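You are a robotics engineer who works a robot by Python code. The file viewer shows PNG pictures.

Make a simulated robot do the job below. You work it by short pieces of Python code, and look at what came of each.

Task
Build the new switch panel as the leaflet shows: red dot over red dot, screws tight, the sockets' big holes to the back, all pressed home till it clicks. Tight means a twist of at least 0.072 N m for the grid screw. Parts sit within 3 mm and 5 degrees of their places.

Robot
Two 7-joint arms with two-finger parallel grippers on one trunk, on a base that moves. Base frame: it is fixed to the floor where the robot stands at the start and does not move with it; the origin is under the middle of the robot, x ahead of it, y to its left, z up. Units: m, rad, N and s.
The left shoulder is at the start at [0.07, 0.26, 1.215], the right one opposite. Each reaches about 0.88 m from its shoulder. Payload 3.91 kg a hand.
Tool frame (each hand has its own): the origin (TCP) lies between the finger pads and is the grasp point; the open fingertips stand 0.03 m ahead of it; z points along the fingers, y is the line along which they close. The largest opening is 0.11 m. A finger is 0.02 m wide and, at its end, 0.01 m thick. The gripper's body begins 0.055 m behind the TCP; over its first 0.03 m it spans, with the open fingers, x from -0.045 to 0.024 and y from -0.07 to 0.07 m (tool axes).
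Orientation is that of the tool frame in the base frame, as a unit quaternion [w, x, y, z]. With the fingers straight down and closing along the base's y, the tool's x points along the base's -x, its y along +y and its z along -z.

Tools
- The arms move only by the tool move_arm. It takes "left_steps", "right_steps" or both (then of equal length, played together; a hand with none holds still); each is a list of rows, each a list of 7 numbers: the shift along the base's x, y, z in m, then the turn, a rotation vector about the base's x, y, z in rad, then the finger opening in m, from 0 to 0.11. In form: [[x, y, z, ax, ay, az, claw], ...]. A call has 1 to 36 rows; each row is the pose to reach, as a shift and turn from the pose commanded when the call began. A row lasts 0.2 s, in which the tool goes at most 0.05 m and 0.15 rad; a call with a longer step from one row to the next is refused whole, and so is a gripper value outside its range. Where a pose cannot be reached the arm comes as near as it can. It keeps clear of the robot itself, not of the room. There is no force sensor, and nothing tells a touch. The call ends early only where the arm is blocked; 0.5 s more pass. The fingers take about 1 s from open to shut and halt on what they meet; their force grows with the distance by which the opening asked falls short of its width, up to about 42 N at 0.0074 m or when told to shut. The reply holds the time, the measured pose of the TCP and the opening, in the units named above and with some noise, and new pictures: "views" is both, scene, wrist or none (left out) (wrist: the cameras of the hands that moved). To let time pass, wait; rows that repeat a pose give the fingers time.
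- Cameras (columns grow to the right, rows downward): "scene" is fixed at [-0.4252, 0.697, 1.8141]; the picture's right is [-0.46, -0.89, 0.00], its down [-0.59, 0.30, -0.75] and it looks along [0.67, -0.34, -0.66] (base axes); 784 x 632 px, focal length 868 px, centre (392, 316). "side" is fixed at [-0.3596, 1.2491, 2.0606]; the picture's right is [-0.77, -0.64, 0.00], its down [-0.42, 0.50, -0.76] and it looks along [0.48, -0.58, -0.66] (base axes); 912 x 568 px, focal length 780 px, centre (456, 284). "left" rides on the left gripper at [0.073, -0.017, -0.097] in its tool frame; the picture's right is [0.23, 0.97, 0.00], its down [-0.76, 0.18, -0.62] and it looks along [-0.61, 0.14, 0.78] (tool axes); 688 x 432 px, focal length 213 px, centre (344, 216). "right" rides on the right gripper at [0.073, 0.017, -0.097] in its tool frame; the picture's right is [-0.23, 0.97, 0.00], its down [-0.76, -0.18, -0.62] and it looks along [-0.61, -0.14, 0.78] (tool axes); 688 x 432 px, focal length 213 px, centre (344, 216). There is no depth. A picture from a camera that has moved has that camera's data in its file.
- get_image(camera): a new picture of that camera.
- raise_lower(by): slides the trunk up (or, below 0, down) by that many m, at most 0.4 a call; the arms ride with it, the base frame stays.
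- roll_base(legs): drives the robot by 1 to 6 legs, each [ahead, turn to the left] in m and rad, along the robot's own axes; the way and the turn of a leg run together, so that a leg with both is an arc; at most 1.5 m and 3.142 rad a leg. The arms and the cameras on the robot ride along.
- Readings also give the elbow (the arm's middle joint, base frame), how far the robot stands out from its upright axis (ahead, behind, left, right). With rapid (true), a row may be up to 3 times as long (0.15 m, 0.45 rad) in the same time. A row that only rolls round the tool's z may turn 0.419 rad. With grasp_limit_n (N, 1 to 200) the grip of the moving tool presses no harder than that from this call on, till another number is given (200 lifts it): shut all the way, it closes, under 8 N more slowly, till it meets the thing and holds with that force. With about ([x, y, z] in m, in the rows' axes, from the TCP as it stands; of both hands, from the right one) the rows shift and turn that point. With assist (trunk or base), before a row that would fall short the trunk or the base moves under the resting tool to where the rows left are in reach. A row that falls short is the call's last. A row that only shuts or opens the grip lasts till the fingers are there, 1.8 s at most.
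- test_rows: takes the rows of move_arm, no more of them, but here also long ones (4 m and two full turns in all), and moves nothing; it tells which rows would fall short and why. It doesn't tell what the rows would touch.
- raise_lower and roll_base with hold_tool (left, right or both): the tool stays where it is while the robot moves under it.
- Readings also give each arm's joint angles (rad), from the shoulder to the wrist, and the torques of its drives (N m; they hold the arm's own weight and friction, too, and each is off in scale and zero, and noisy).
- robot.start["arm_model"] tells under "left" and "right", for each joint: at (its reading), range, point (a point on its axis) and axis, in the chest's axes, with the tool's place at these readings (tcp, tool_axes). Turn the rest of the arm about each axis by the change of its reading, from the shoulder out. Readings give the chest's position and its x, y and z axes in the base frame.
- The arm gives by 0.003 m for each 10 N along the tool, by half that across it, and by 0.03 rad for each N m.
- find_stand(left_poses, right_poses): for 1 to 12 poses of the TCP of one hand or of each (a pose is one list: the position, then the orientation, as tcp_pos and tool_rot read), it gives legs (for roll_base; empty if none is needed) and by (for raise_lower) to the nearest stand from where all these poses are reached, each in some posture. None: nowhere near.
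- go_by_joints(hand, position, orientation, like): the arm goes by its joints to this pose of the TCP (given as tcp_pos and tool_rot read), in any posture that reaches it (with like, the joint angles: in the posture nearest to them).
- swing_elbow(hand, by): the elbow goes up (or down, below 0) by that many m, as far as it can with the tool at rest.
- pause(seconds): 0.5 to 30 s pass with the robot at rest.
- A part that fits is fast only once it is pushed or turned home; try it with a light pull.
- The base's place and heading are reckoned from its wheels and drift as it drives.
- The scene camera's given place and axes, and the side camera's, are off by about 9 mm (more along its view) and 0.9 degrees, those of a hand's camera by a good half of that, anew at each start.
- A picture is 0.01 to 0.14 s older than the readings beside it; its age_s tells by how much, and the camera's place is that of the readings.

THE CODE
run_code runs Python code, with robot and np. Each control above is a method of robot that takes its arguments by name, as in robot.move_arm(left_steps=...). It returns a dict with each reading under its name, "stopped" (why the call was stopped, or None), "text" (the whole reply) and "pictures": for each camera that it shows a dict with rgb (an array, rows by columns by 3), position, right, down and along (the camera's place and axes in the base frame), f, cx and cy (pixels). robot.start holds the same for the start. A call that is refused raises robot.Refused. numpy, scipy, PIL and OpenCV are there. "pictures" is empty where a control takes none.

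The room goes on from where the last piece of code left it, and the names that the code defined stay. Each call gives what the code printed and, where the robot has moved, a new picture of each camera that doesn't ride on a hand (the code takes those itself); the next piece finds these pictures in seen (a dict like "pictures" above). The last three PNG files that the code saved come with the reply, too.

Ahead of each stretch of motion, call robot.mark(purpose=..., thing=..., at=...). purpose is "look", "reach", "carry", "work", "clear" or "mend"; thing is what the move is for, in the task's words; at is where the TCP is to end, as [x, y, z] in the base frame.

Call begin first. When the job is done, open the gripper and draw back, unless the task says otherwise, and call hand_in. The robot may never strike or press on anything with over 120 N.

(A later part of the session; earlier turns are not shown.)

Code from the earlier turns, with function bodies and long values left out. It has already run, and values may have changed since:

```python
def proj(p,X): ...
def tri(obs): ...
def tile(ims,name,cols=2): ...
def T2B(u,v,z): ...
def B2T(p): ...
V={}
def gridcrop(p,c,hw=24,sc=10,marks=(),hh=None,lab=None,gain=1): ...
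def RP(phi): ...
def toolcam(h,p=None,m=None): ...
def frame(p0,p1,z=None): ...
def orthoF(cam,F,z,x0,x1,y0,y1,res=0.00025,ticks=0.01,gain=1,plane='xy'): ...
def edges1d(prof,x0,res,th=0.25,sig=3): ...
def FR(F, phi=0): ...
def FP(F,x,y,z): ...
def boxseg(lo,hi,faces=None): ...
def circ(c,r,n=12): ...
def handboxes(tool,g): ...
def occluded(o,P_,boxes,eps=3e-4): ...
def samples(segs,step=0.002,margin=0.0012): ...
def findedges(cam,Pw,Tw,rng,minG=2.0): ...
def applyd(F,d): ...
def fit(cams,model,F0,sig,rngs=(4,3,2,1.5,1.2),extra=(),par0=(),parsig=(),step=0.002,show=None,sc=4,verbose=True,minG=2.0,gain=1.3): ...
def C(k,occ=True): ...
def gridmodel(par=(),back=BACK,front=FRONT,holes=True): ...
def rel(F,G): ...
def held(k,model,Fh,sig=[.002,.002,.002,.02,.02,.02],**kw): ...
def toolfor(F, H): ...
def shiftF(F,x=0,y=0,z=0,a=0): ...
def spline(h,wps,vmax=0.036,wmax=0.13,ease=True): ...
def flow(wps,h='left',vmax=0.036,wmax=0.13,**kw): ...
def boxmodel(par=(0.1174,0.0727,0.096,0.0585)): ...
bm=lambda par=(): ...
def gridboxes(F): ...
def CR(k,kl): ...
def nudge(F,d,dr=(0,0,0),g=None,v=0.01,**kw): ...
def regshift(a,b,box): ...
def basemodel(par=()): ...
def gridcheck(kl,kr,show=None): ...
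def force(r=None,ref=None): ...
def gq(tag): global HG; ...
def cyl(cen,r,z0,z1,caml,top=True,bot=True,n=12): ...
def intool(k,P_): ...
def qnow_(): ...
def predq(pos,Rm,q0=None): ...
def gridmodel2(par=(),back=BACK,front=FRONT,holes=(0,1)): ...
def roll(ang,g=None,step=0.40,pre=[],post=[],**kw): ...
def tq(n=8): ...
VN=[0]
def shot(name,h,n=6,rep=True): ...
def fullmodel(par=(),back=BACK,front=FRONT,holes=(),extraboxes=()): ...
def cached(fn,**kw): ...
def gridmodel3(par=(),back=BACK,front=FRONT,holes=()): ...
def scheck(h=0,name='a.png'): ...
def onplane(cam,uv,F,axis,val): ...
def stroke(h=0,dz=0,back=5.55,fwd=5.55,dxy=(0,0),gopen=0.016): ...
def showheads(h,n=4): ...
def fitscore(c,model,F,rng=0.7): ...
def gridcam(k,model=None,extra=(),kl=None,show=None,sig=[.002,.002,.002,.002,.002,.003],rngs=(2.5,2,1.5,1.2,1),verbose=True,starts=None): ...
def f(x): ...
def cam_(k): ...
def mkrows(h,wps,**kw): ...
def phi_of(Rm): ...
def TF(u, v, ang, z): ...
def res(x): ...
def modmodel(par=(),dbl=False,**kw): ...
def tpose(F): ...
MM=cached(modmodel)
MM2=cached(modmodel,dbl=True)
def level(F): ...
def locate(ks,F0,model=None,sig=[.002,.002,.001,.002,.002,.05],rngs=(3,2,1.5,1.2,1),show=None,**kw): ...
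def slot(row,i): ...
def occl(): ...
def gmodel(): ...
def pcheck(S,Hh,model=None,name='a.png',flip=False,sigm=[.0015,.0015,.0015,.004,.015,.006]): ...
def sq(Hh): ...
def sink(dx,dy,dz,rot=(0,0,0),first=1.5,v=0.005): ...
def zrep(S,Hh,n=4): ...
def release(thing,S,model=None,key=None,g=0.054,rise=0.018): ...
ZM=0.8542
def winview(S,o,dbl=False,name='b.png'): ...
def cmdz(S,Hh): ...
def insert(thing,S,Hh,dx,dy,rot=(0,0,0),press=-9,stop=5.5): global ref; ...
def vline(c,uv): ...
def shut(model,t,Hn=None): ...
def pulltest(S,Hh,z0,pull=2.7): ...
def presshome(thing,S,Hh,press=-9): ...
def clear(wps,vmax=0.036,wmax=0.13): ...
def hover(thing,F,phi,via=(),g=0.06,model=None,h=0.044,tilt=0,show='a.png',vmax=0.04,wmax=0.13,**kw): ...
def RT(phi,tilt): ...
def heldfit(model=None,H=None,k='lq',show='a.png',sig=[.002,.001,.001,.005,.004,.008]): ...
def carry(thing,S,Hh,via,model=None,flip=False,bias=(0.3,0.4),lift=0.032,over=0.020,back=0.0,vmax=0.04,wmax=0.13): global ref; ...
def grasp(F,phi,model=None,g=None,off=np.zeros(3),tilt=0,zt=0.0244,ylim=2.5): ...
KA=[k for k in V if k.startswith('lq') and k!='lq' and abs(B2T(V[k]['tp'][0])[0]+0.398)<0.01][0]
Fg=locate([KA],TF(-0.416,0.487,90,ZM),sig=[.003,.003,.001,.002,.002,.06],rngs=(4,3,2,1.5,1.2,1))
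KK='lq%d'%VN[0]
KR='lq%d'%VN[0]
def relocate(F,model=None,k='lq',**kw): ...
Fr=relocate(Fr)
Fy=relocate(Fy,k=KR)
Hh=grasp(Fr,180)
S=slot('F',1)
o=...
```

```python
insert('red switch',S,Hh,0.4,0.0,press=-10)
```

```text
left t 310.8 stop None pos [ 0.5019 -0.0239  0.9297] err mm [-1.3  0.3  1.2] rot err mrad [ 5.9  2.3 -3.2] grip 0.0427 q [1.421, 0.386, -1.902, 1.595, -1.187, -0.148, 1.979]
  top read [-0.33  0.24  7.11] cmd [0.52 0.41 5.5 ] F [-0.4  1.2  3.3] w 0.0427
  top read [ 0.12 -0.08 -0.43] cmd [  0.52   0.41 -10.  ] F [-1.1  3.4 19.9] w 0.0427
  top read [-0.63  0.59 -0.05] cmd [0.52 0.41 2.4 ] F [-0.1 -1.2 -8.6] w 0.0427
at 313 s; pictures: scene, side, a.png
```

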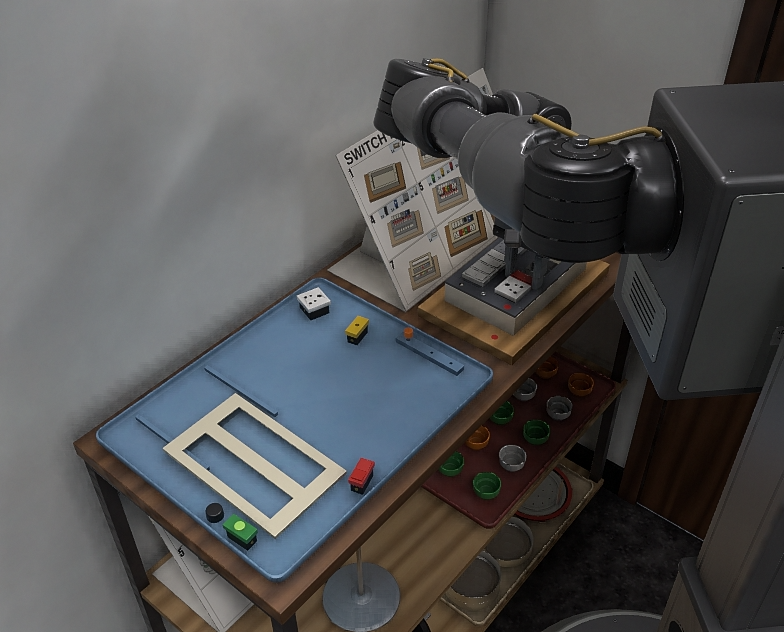

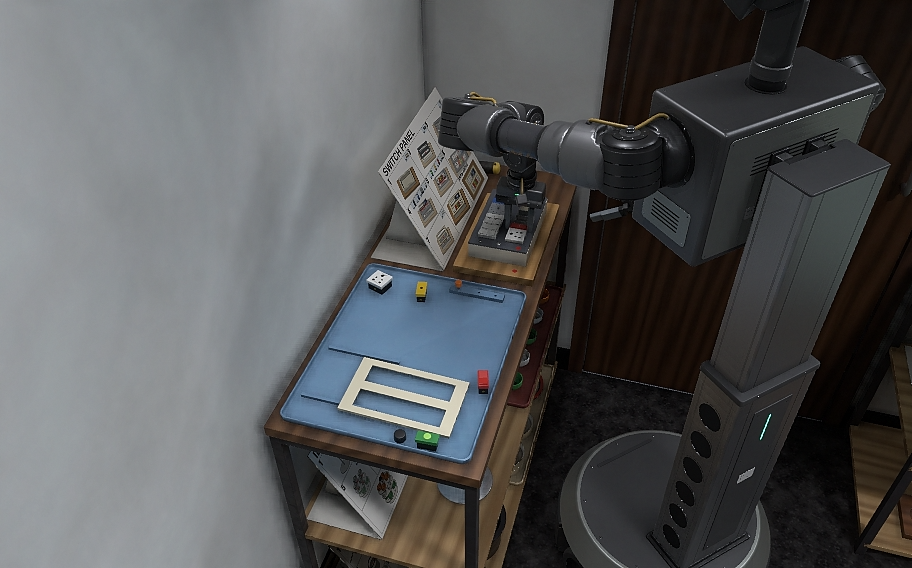

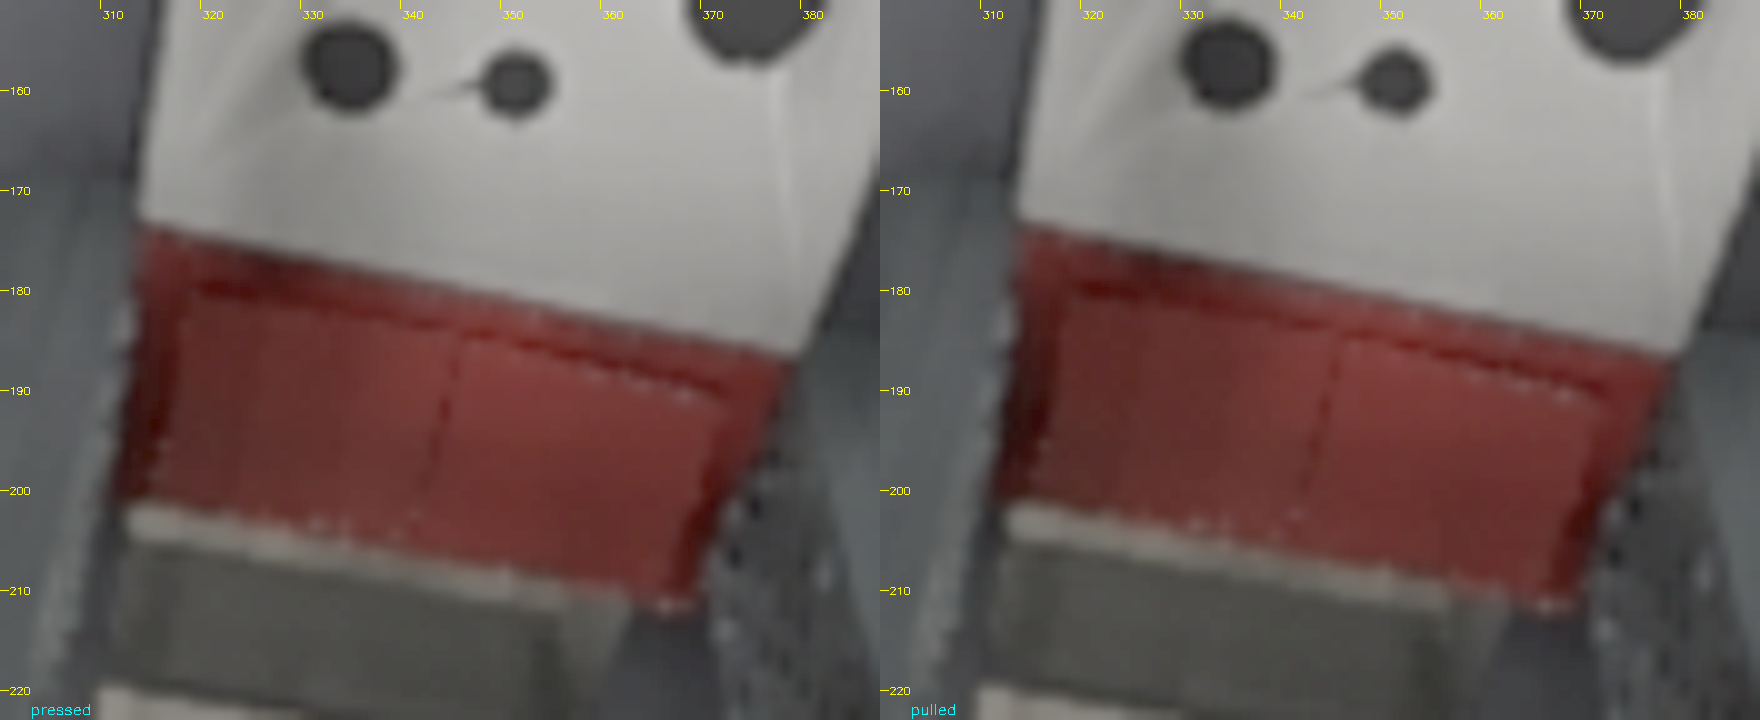

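```python
release('red switch',S,key=('F',1),rise=0.02)
Fy=hover('yellow fuse holder',Fy,180,via=[(T2B(0.15,0.47,0.953),RP(166),0.056),(T2B(0.02,0.585,0.94),RP(120),0.056)],g=0.056,wmax=0.14)
Fy=relocate(Fy); KY='lq%d'%VN[0]
```

```text
rows 12 wall mm 93.4 leaflet mm 36.8
left t 316.8 stop None pos [0.5735 0.2626 0.8983] err mm [-0.1  1.3  0.1] rot err mrad [1.3 2.5 0.8] grip 0.0558 q [1.442, 0.965, -2.105, 1.546, -0.932, -0.059, 0.0]
lq tool-cmd mm [0.46 1.64 0.49] mrad [ 2.   1.3 -0.9] meas-cam [-1.18 -0.68 -0.85]
fit d [-0.43  0.39 -0.13 -0.4   1.15 -1.86] sd [0.17 0.08 0.34 1.94 1.89 4.19]  n [(256, 256)] mad [0.13]
pose ([-0.0106, 0.6308, 0.8541], 11.37)
elbow [-0.1906  0.575   1.307 ]
fit d [-0.03 -0.01 -0.05 -0.41  1.14  0.39] sd [0.12 0.08 0.23 1.94 1.89 4.15]  n [(256, 256)] mad [0.13]
pose ([-0.0106, 0.6308, 0.8542], 11.39)
at 317 s; pictures: scene, side, a.png, b.png
```

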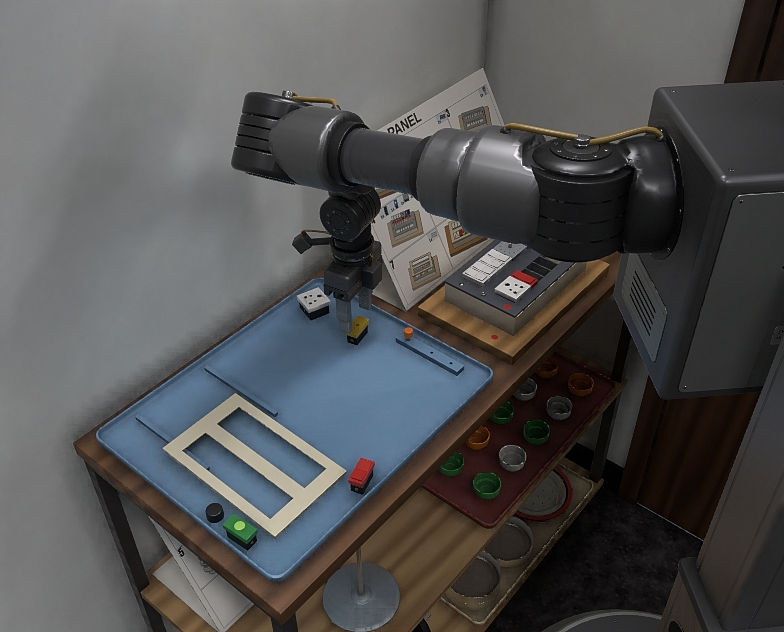

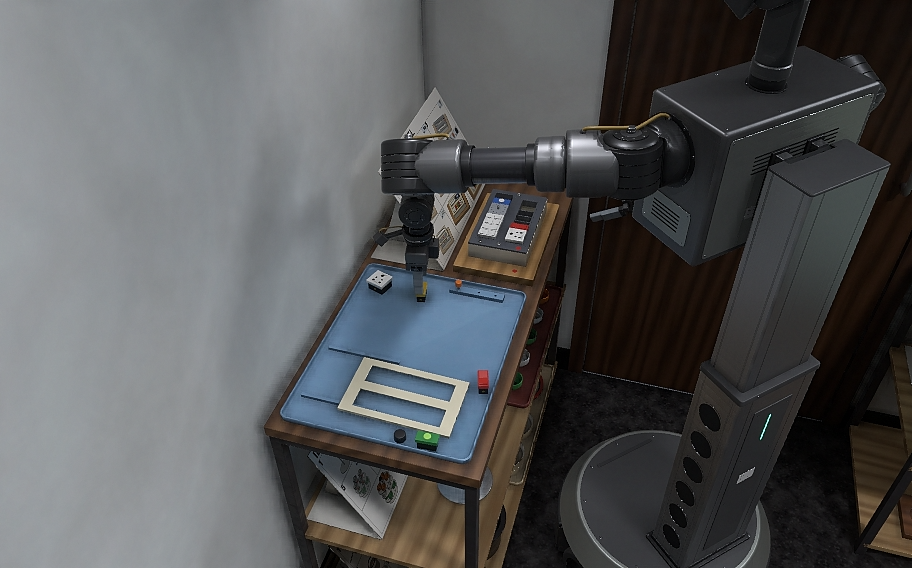

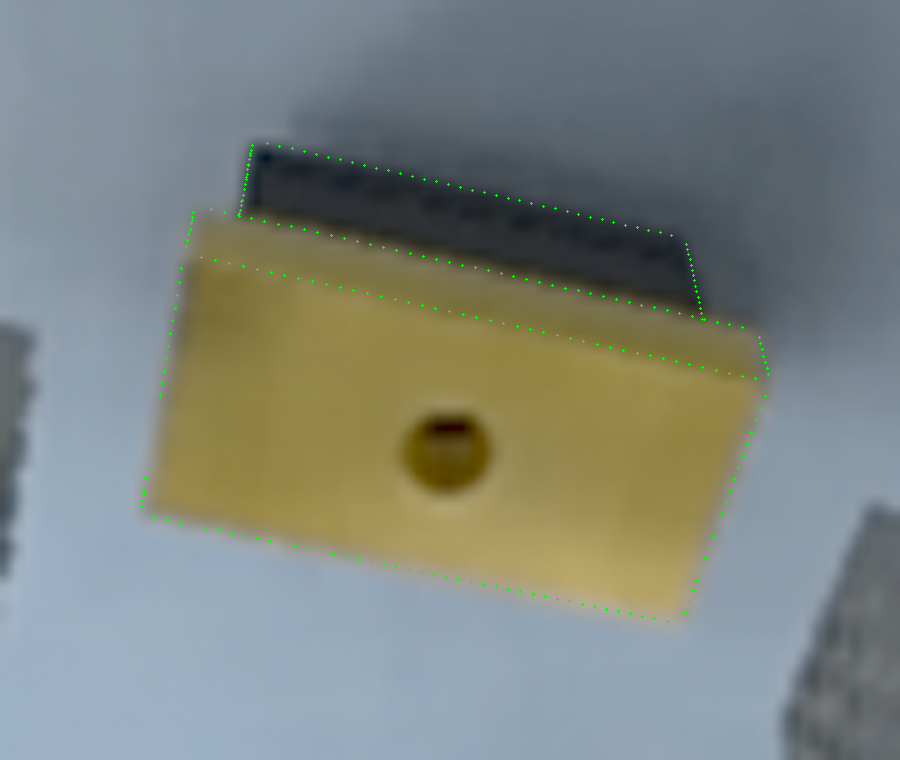

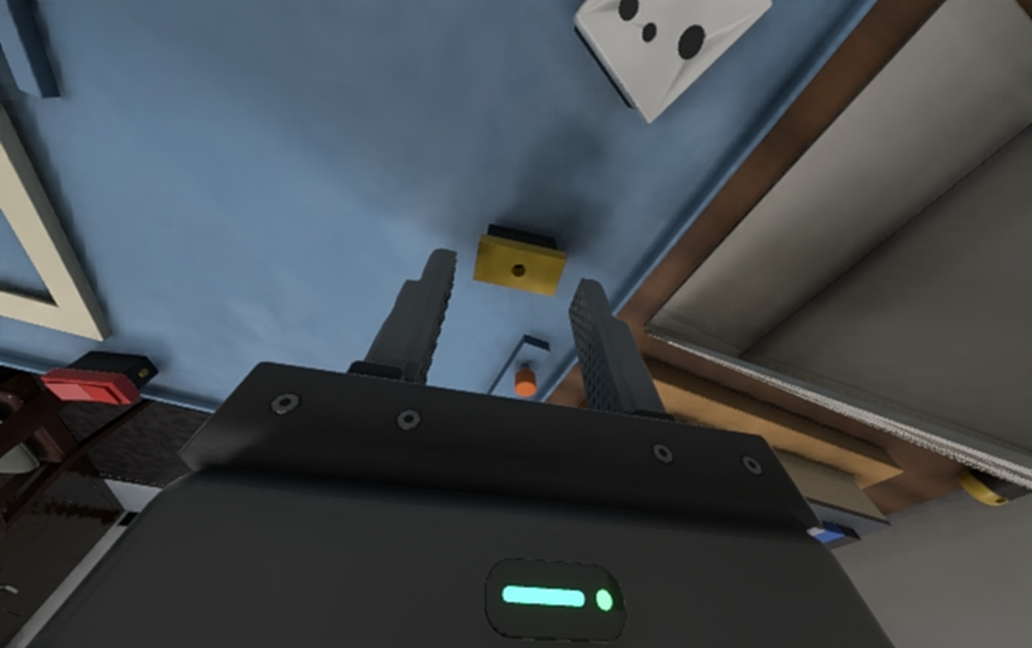

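```python
Hh=grasp(Fy,180,off=np.array([0,-0.0015,0]))
S=slot('F',2)
o=carry('yellow fuse holder',S,Hh,[(T2B(0.015,0.575,0.945),RP(122)),(T2B(0.15,0.468,0.969),RP(165))],flip=True,bias=(0.4,0.4),lift=0.036,wmax=0.14)
winview(S,o)
```

```text
left t 317.8 stop None pos [0.5751 0.2594 0.878 ] err mm [ 0.9 -0.4  0.1] rot err mrad [1.3 2.5 2.2] grip 0.0558 q [1.393, 0.939, -2.103, 1.499, -0.89, -0.061, -0.012]
fit d [ 0.03  1.21 -0.36 -0.21  1.22  1.18] sd [0.17 0.08 0.3  1.94 1.89 4.1 ]  n [(251, 251)] mad [0.15]
pose ([-0.0094, 0.631, 0.8538], 11.46)
in tool [ 0.03 -0.72 24.78]
left t 318.9 stop None pos [0.5754 0.2597 0.8779] err mm [ 1.2 -0.1  0. ] rot err mrad [0.  0.  2.2] grip 0.0432 q [1.393, 0.939, -2.103, 1.497, -0.89, -0.059, -0.014]
fit d [-0.02  0.19  0.5  -0.01 -2.49  1.54] sd [0.22 0.14 0.38 4.61 3.24 4.32]  n [(191, 193)] mad [0.1]
held at [ 0.   -0.19 24.28] rot [-0.   2.5 -1.5]
rows 15 wall mm 93.4 leaflet mm 35.2
left t 322.4 stop None pos [ 0.5116 -0.046   0.9452] err mm [-0.8  0.1 -0.4] rot err mrad [ 0.3  1.1 -2.1] grip 0.0432 q [1.417, 0.346, -1.838, 1.524, -1.241, -0.133, 1.953]
elbow [0.0398 0.5263 1.2907]
lq grid seen at [-1.17 -0.1   1.03 -0.82  0.6  -1.4 ] score 322
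rq grid seen at [-0.19  0.17 -0.48  0.29  1.49 -1.2 ] score 556
fit d [-0.02  0.12  0.04  0.16  6.94  0.71] sd [0.07 0.15 0.13 3.68 3.41 3.32]  n [(186, 196), (157, 165)] mad [0.12, 0.27]
via hand [ 0.85  0.27 21.98] | both: top [ 0.87  0.14 22.02] bottom [1.06 0.17] rot [ 0.9 -6.7 -1.5] | cmd [ 0.42  0.41 23.2 ] F [0. 0. 0.]
at 322 s; pictures: scene, side, a.png, b.png
```

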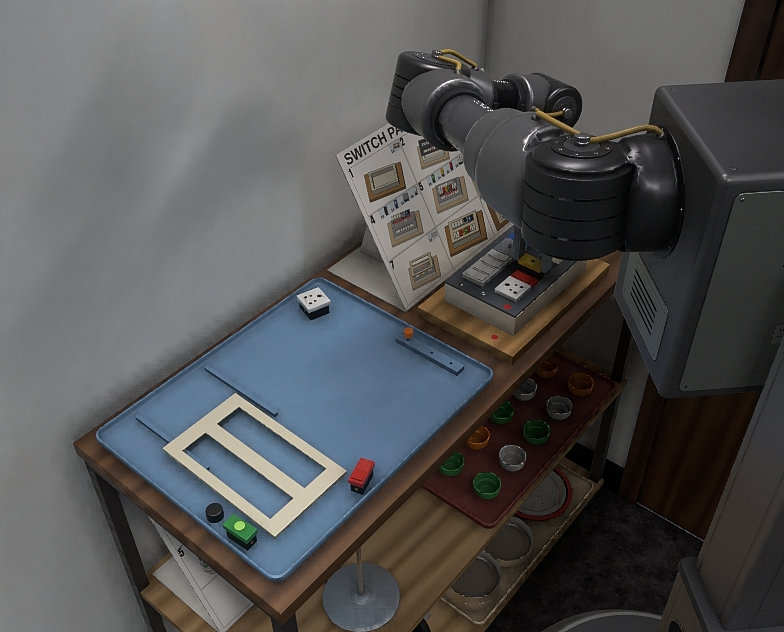

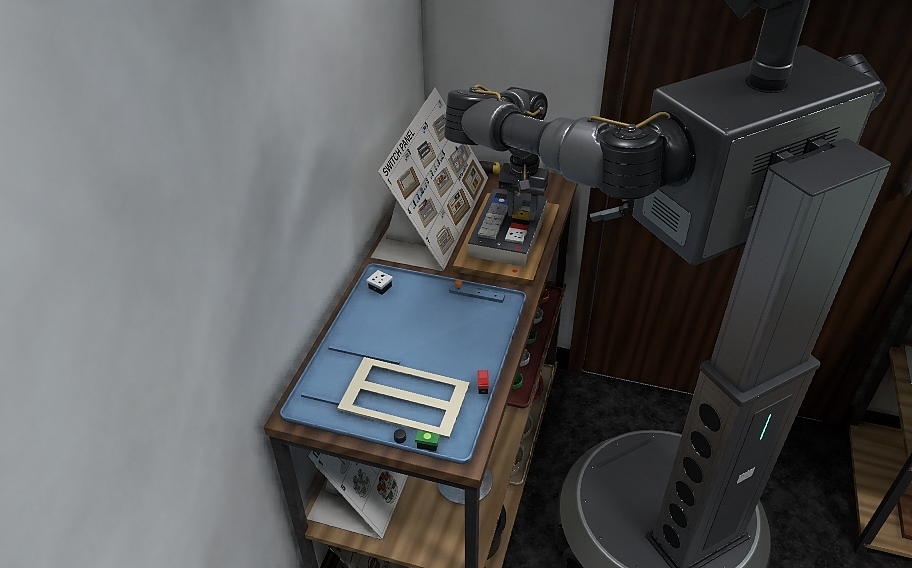

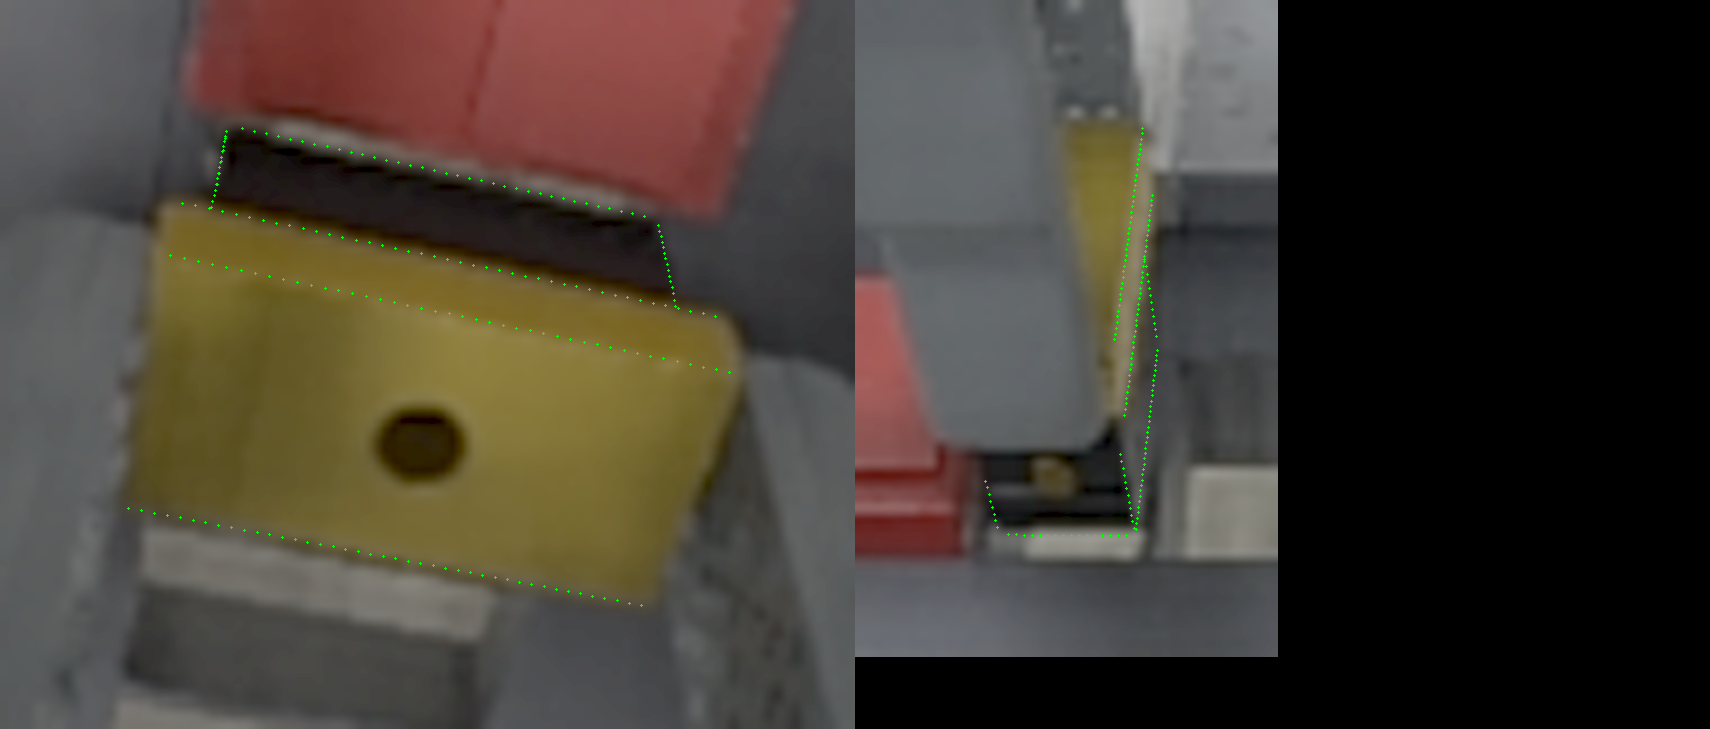

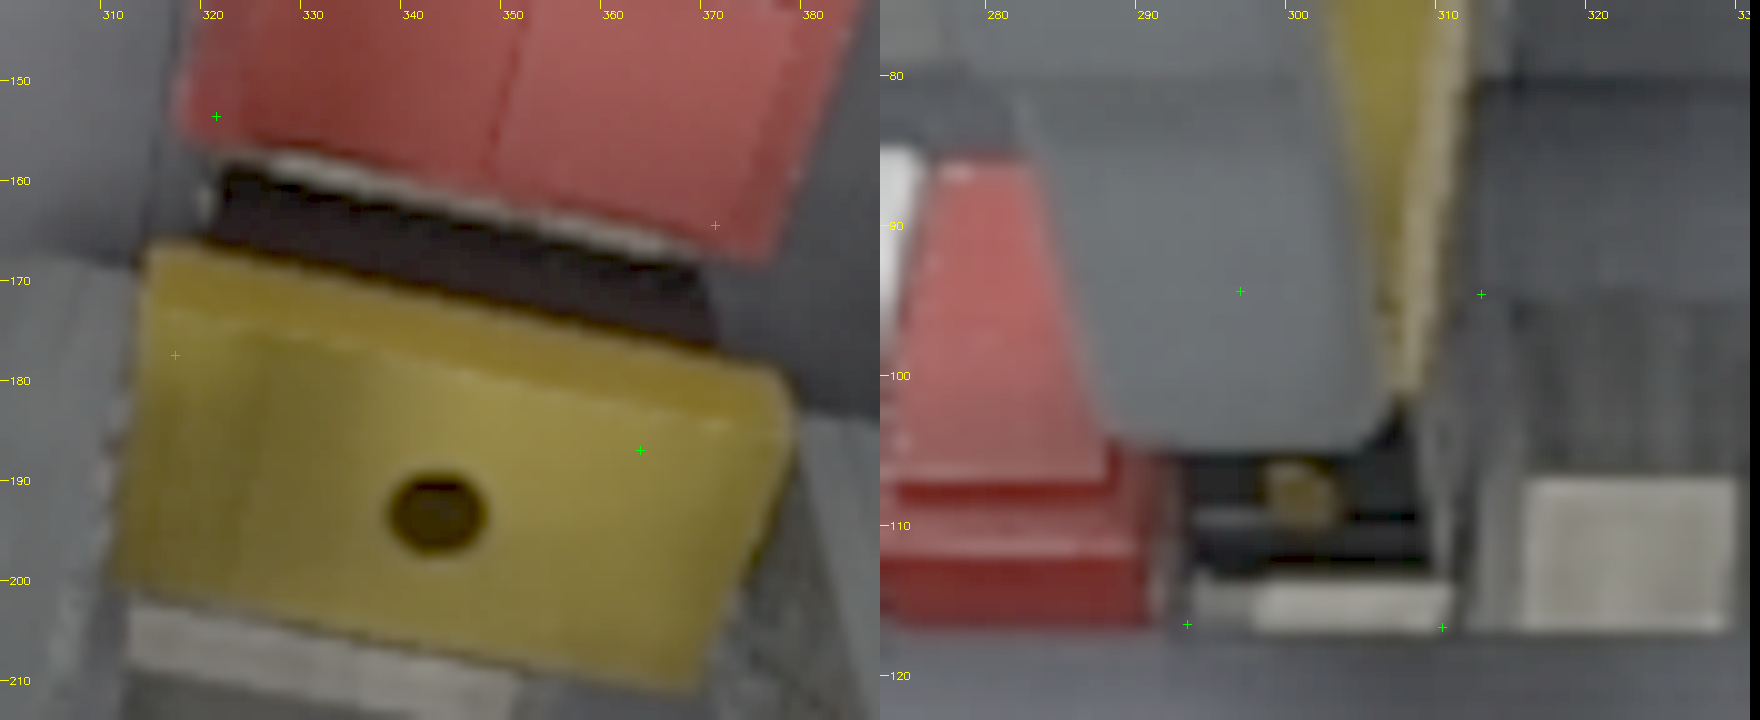

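```python
insert('yellow fuse holder',S,Hh,-0.45,0.0,press=-10)
```

```text
left t 323.5 stop None pos [ 0.5123 -0.0452  0.9309] err mm [0.1 0.5 3. ] rot err mrad [ 0.9 -1.6 -0.4] grip 0.0432 q [1.391, 0.339, -1.847, 1.494, -1.222, -0.147, 1.93]
  top read [-0.26  0.55  7.87] cmd [-0.03  0.41  5.5 ] F [-0.1  1.8  6.2] w 0.0432
  top read [-0.73 -0.06 -0.44] cmd [ -0.03   0.41 -10.  ] F [ 0.3  2.8 16.2] w 0.0432
  top read [-0.51  0.78 -0.37] cmd [-0.03  0.41  2.39] F [-0.7 -0.7 -8.2] w 0.0432
at 325 s; pictures: scene, side, a.png
```

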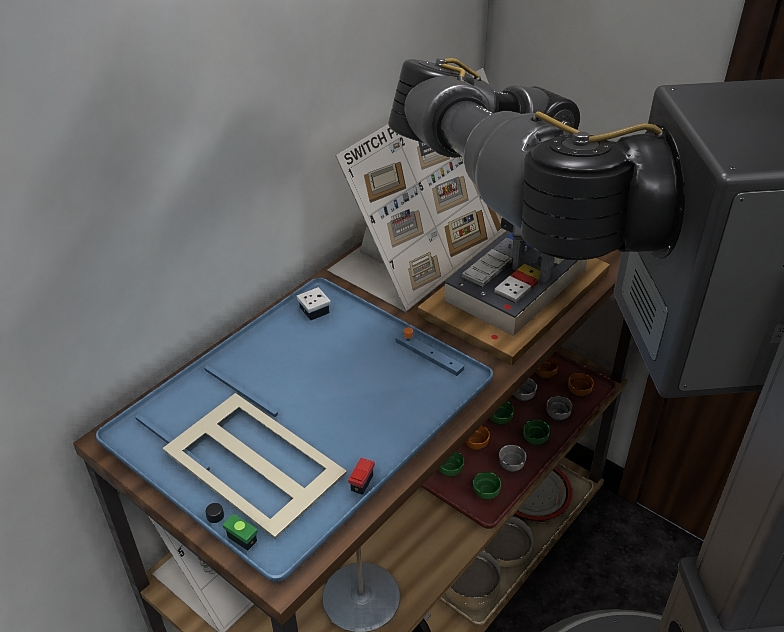

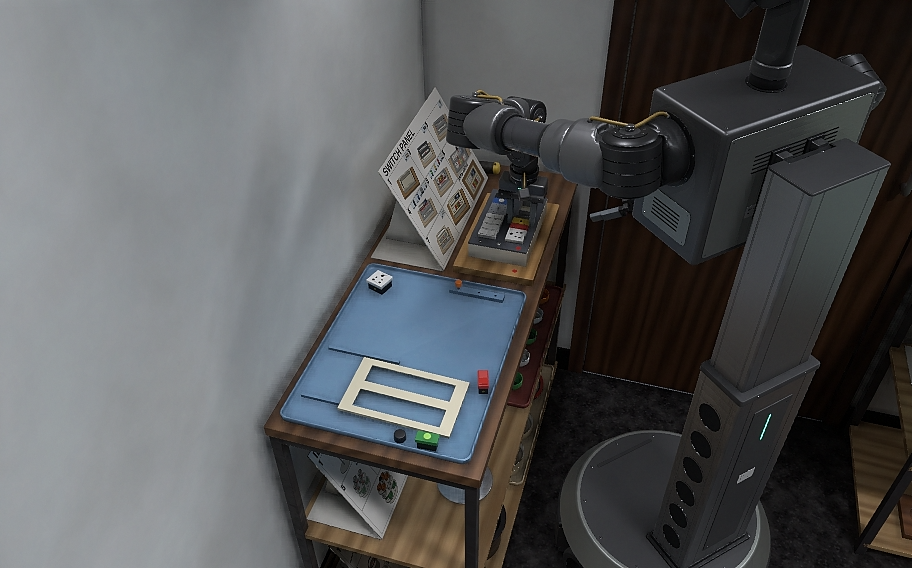

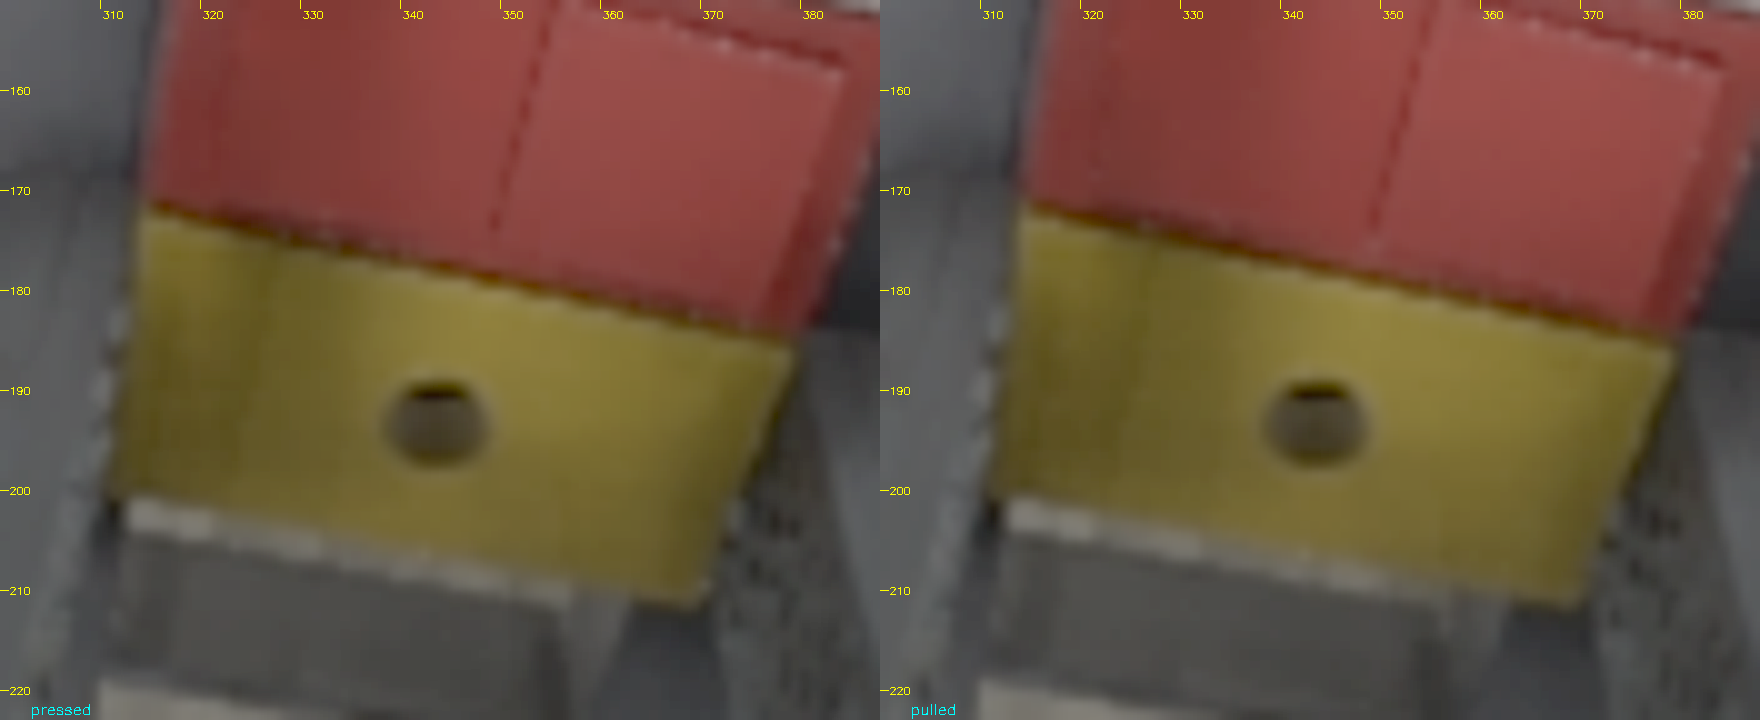

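```python
Fg=locate([KK],Fg,sig=[.002,.002,.0005,.002,.002,.05],rngs=(4,3,2,1.5,1.2,1),show='b.png')
Frb=locate([KK],TF(-0.241,0.422,14,ZM),sig=[.003,.003,.0005,.002,.002,.06],rngs=(4,3,2,1.5,1.2,1))
ck,ca=C(KK),C(KA); kp=T2B(-0.415,0.535,0.84)
print(proj(ck,kp),proj(ca,kp))
tile([gridcrop(V[KK],proj(ck,kp),28,14,gain=1.8),gridcrop(V[KA],proj(ca,kp),28,14,gain=1.8)],'a.png',2)
```

```text
fit d [-0.54 -0.53 -0.67  0.84  1.47  7.31] sd [0.13 0.19 0.29 1.89 1.82 3.5 ]  n [(288, 299)] mad [0.23]
pose ([-0.4161, 0.4867, 0.8536], 93.61)
fit d [0. 0. 0. 0. 0. 0.] sd [ 3.   3.   0.5  2.   2.  60. ]  n [(0, 0)] mad [None]
pose ([-0.241, 0.422, 0.8542], 14.0)
[233.2329 135.0788] [544.721  225.5996]
at 325 s; pictures: b.png, a.png
```

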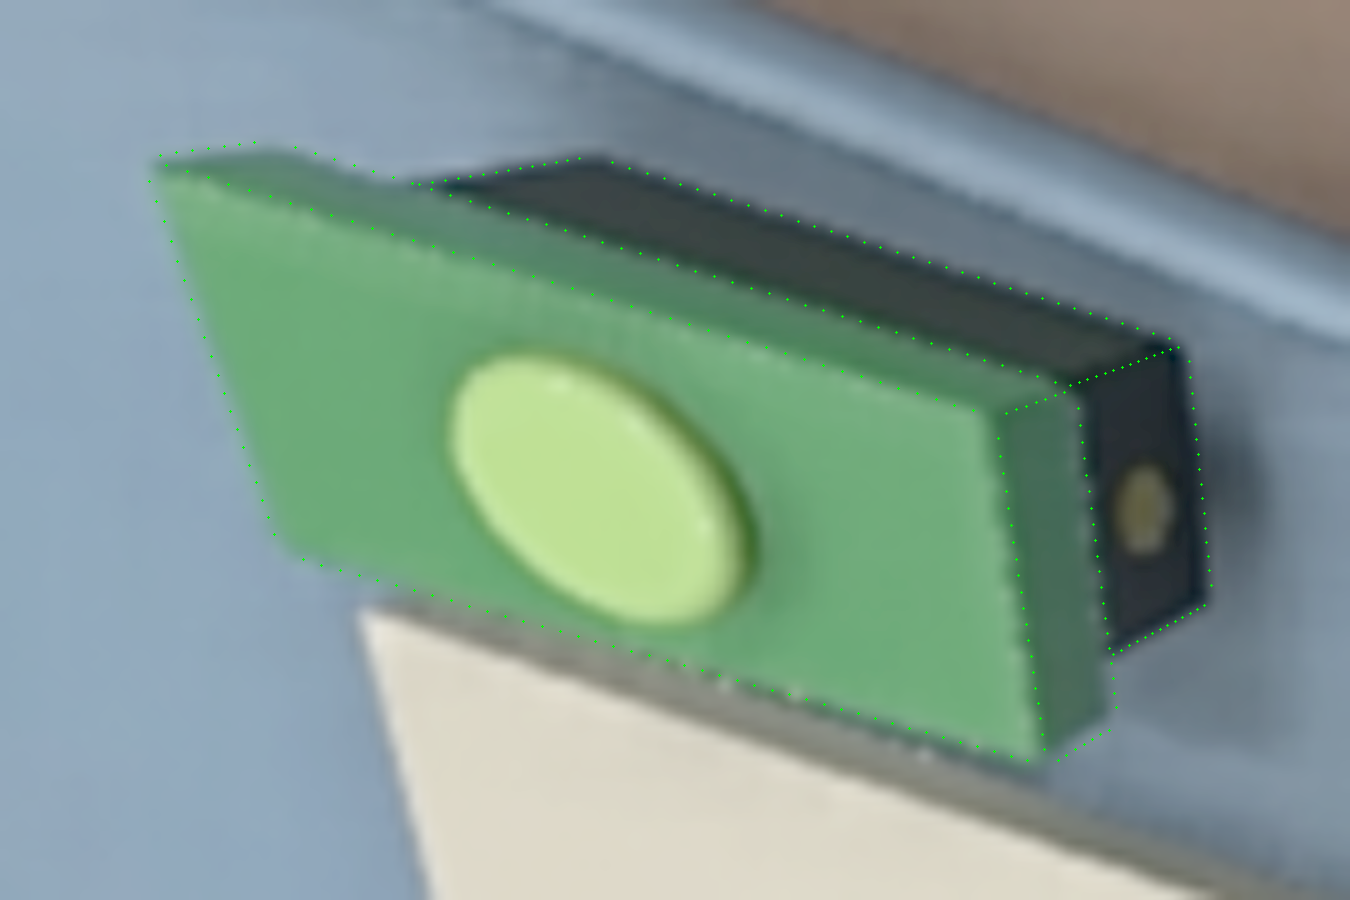

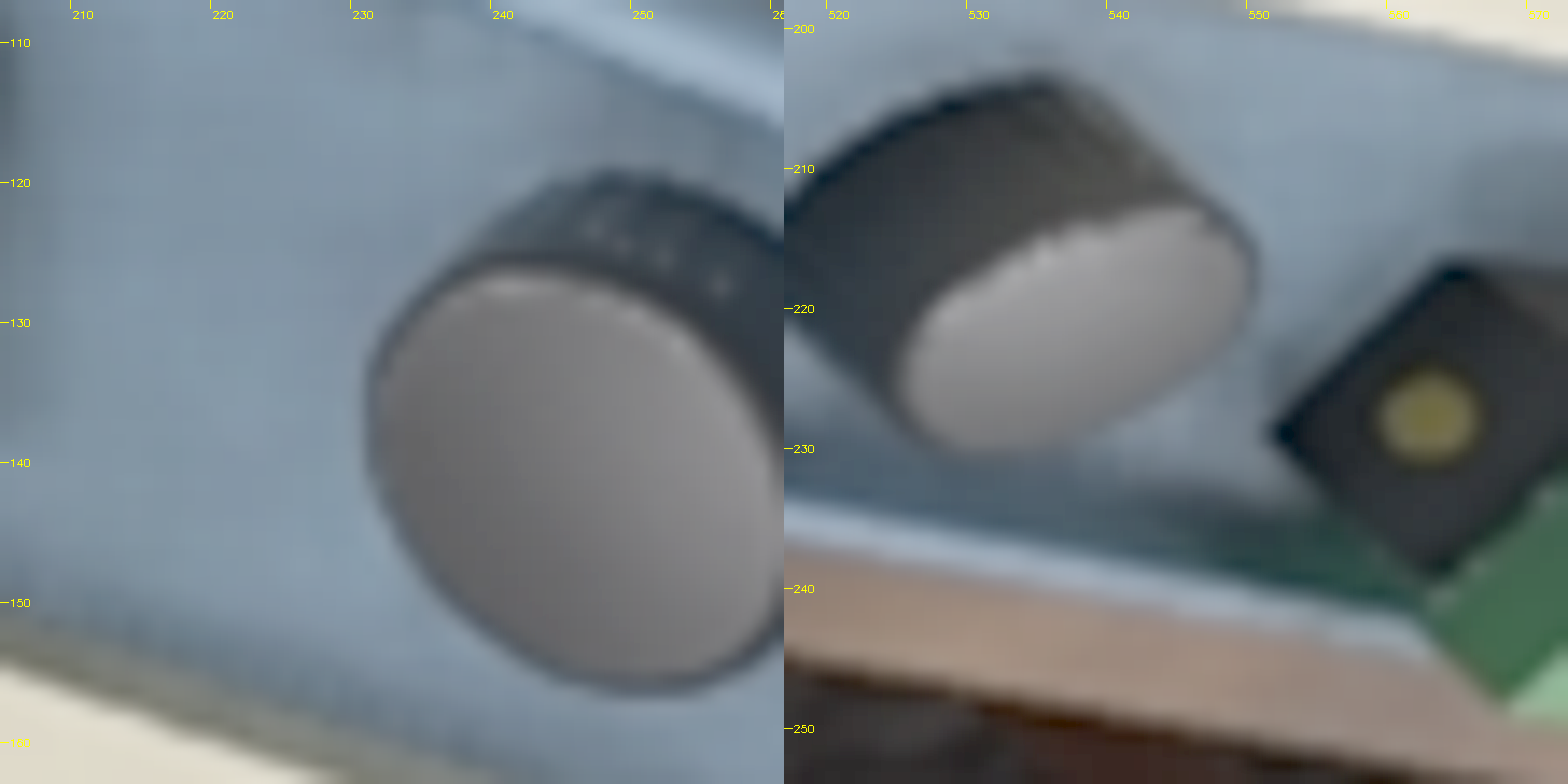

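```python
X,e=tri([(ck,(247.3,141.2)),(ca,(538,221.5))]); print(B2T(X),e)
def knobmodel(cams,F,r=None,h=None):
    cl_=[F[1].T@(c['position']-F[0]) for c in cams]
    def m(par=()):
        r_,h_=(par if len(par) else (r,h)); S_=[]
        for q in cl_[:1]: S_+=cyl(np.zeros(3),r_,-h_,0,q,n=20)
        return S_,[]
    return m
Fn=(X,np.eye(3))
for c_,nm in((ck,'a.png'),(ca,'b.png')):
    o=fit([c_],knobmodel([c_],Fn),Fn,[.001,.001,.0005,.001,.001,.001],rngs=(3,2,1.5,1.2,1),par0=[.0105,.013],parsig=[.002,.003],step=0.001,show=nm,sc=12,gain=1.8); print(B2T(o['F'][0]))
```

```text
[-0.4129  0.544   0.8384] [array([-0.6,  0.3]), array([-0.7,  0. ])]
fit d [-0.47 -0.13  0.04  0.02  0.03 -0.  ] sd [0.12 0.38 0.48 1.   1.   1.  ] par [11.1  16.07] n [(48, 52)] mad [0.28]
[-0.413   0.5436  0.8385]
fit d [-0.35  0.16  0.14 -0.   -0.01  0.  ] sd [0.67 0.14 0.42 1.   1.   1.  ] par [11.86 14.21] n [(50, 52)] mad [0.2]
[-0.4132  0.5438  0.8386]
at 325 s; pictures: a.png, b.png
```

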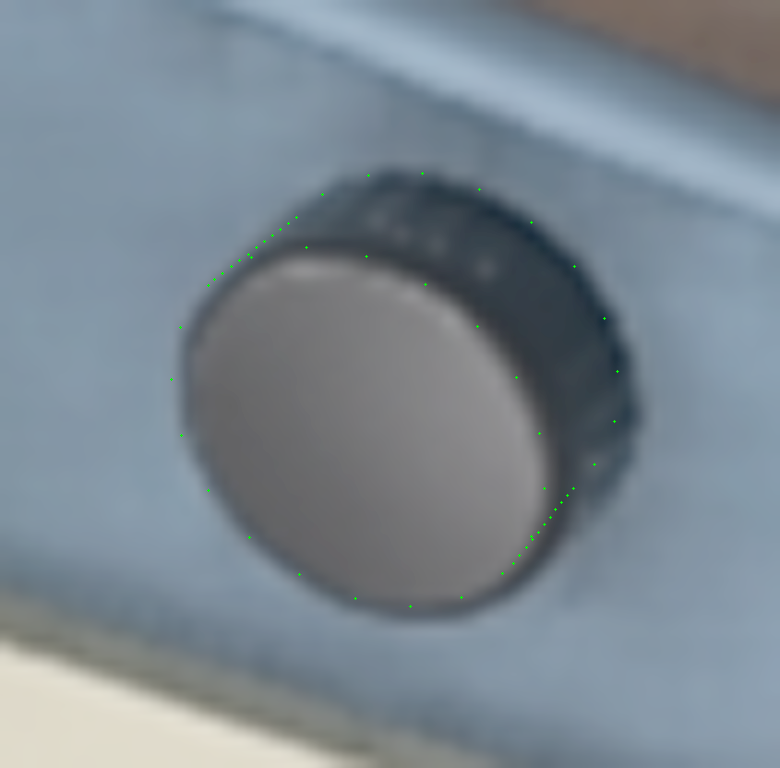

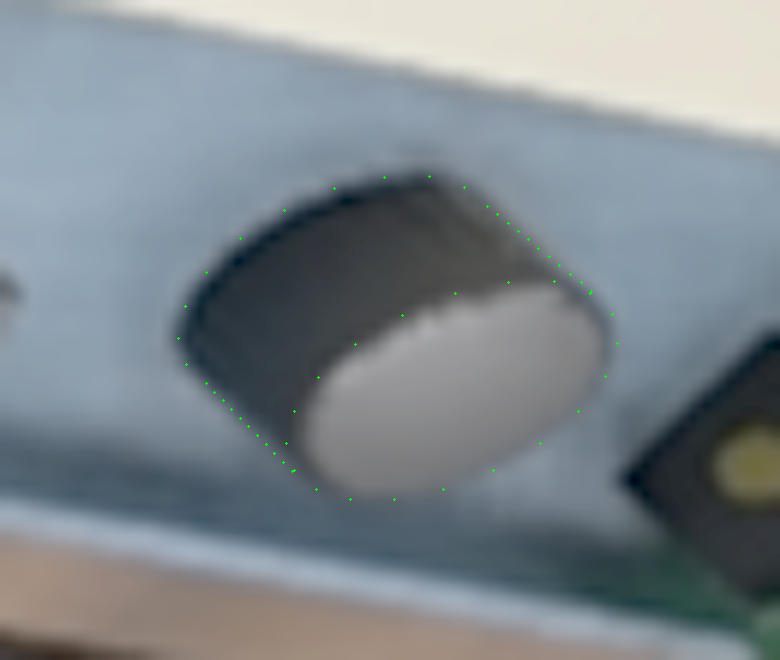

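```python
release('yellow fuse holder',S,key=('F',2),rise=0.02)
Fg=hover('green lamp',(Fg[0]*[1,1,0]+[0,0,ZM],Fg[1]),180,via=[(T2B(0.15,0.456,0.952),RP(180),0.056),(T2B(-0.20,0.49,0.935),RP(182),0.056)],g=0.056,vmax=0.044)
Fg=relocate(Fg); KG='lq%d'%VN[0]
```

```text
rows 17 wall mm 261.5 leaflet mm 148.7
left t 330.8 stop None pos [0.2789 0.5769 0.8983] err mm [-1.5  1.2  0.1] rot err mrad [0.  0.  3.8] grip 0.0549 q [1.253, 1.916, -2.3, 1.808, -0.539, -0.098, 0.648]
lq tool-cmd mm [-1.05  1.44  0.56] mrad [-0.6 -1.6  2.7] meas-cam [-0.9  -0.46 -0.91]
fit d [-0.53 -0.64 -0.78  0.47  0.72 -2.06] sd [0.21 0.09 0.43 1.95 1.86 4.97]  n [(250, 254)] mad [0.17]
pose ([-0.4166, 0.486, 0.8534], 93.49)
elbow [-0.4802  0.3852  1.3679]
fit d [-0.28 -0.02 -0.13  0.48  0.6  -0.16] sd [0.13 0.09 0.26 1.94 1.85 4.97]  n [(251, 254)] mad [0.19]
pose ([-0.4169, 0.486, 0.8541], 93.48)
at 331 s; pictures: scene, side, a.png, b.png
```

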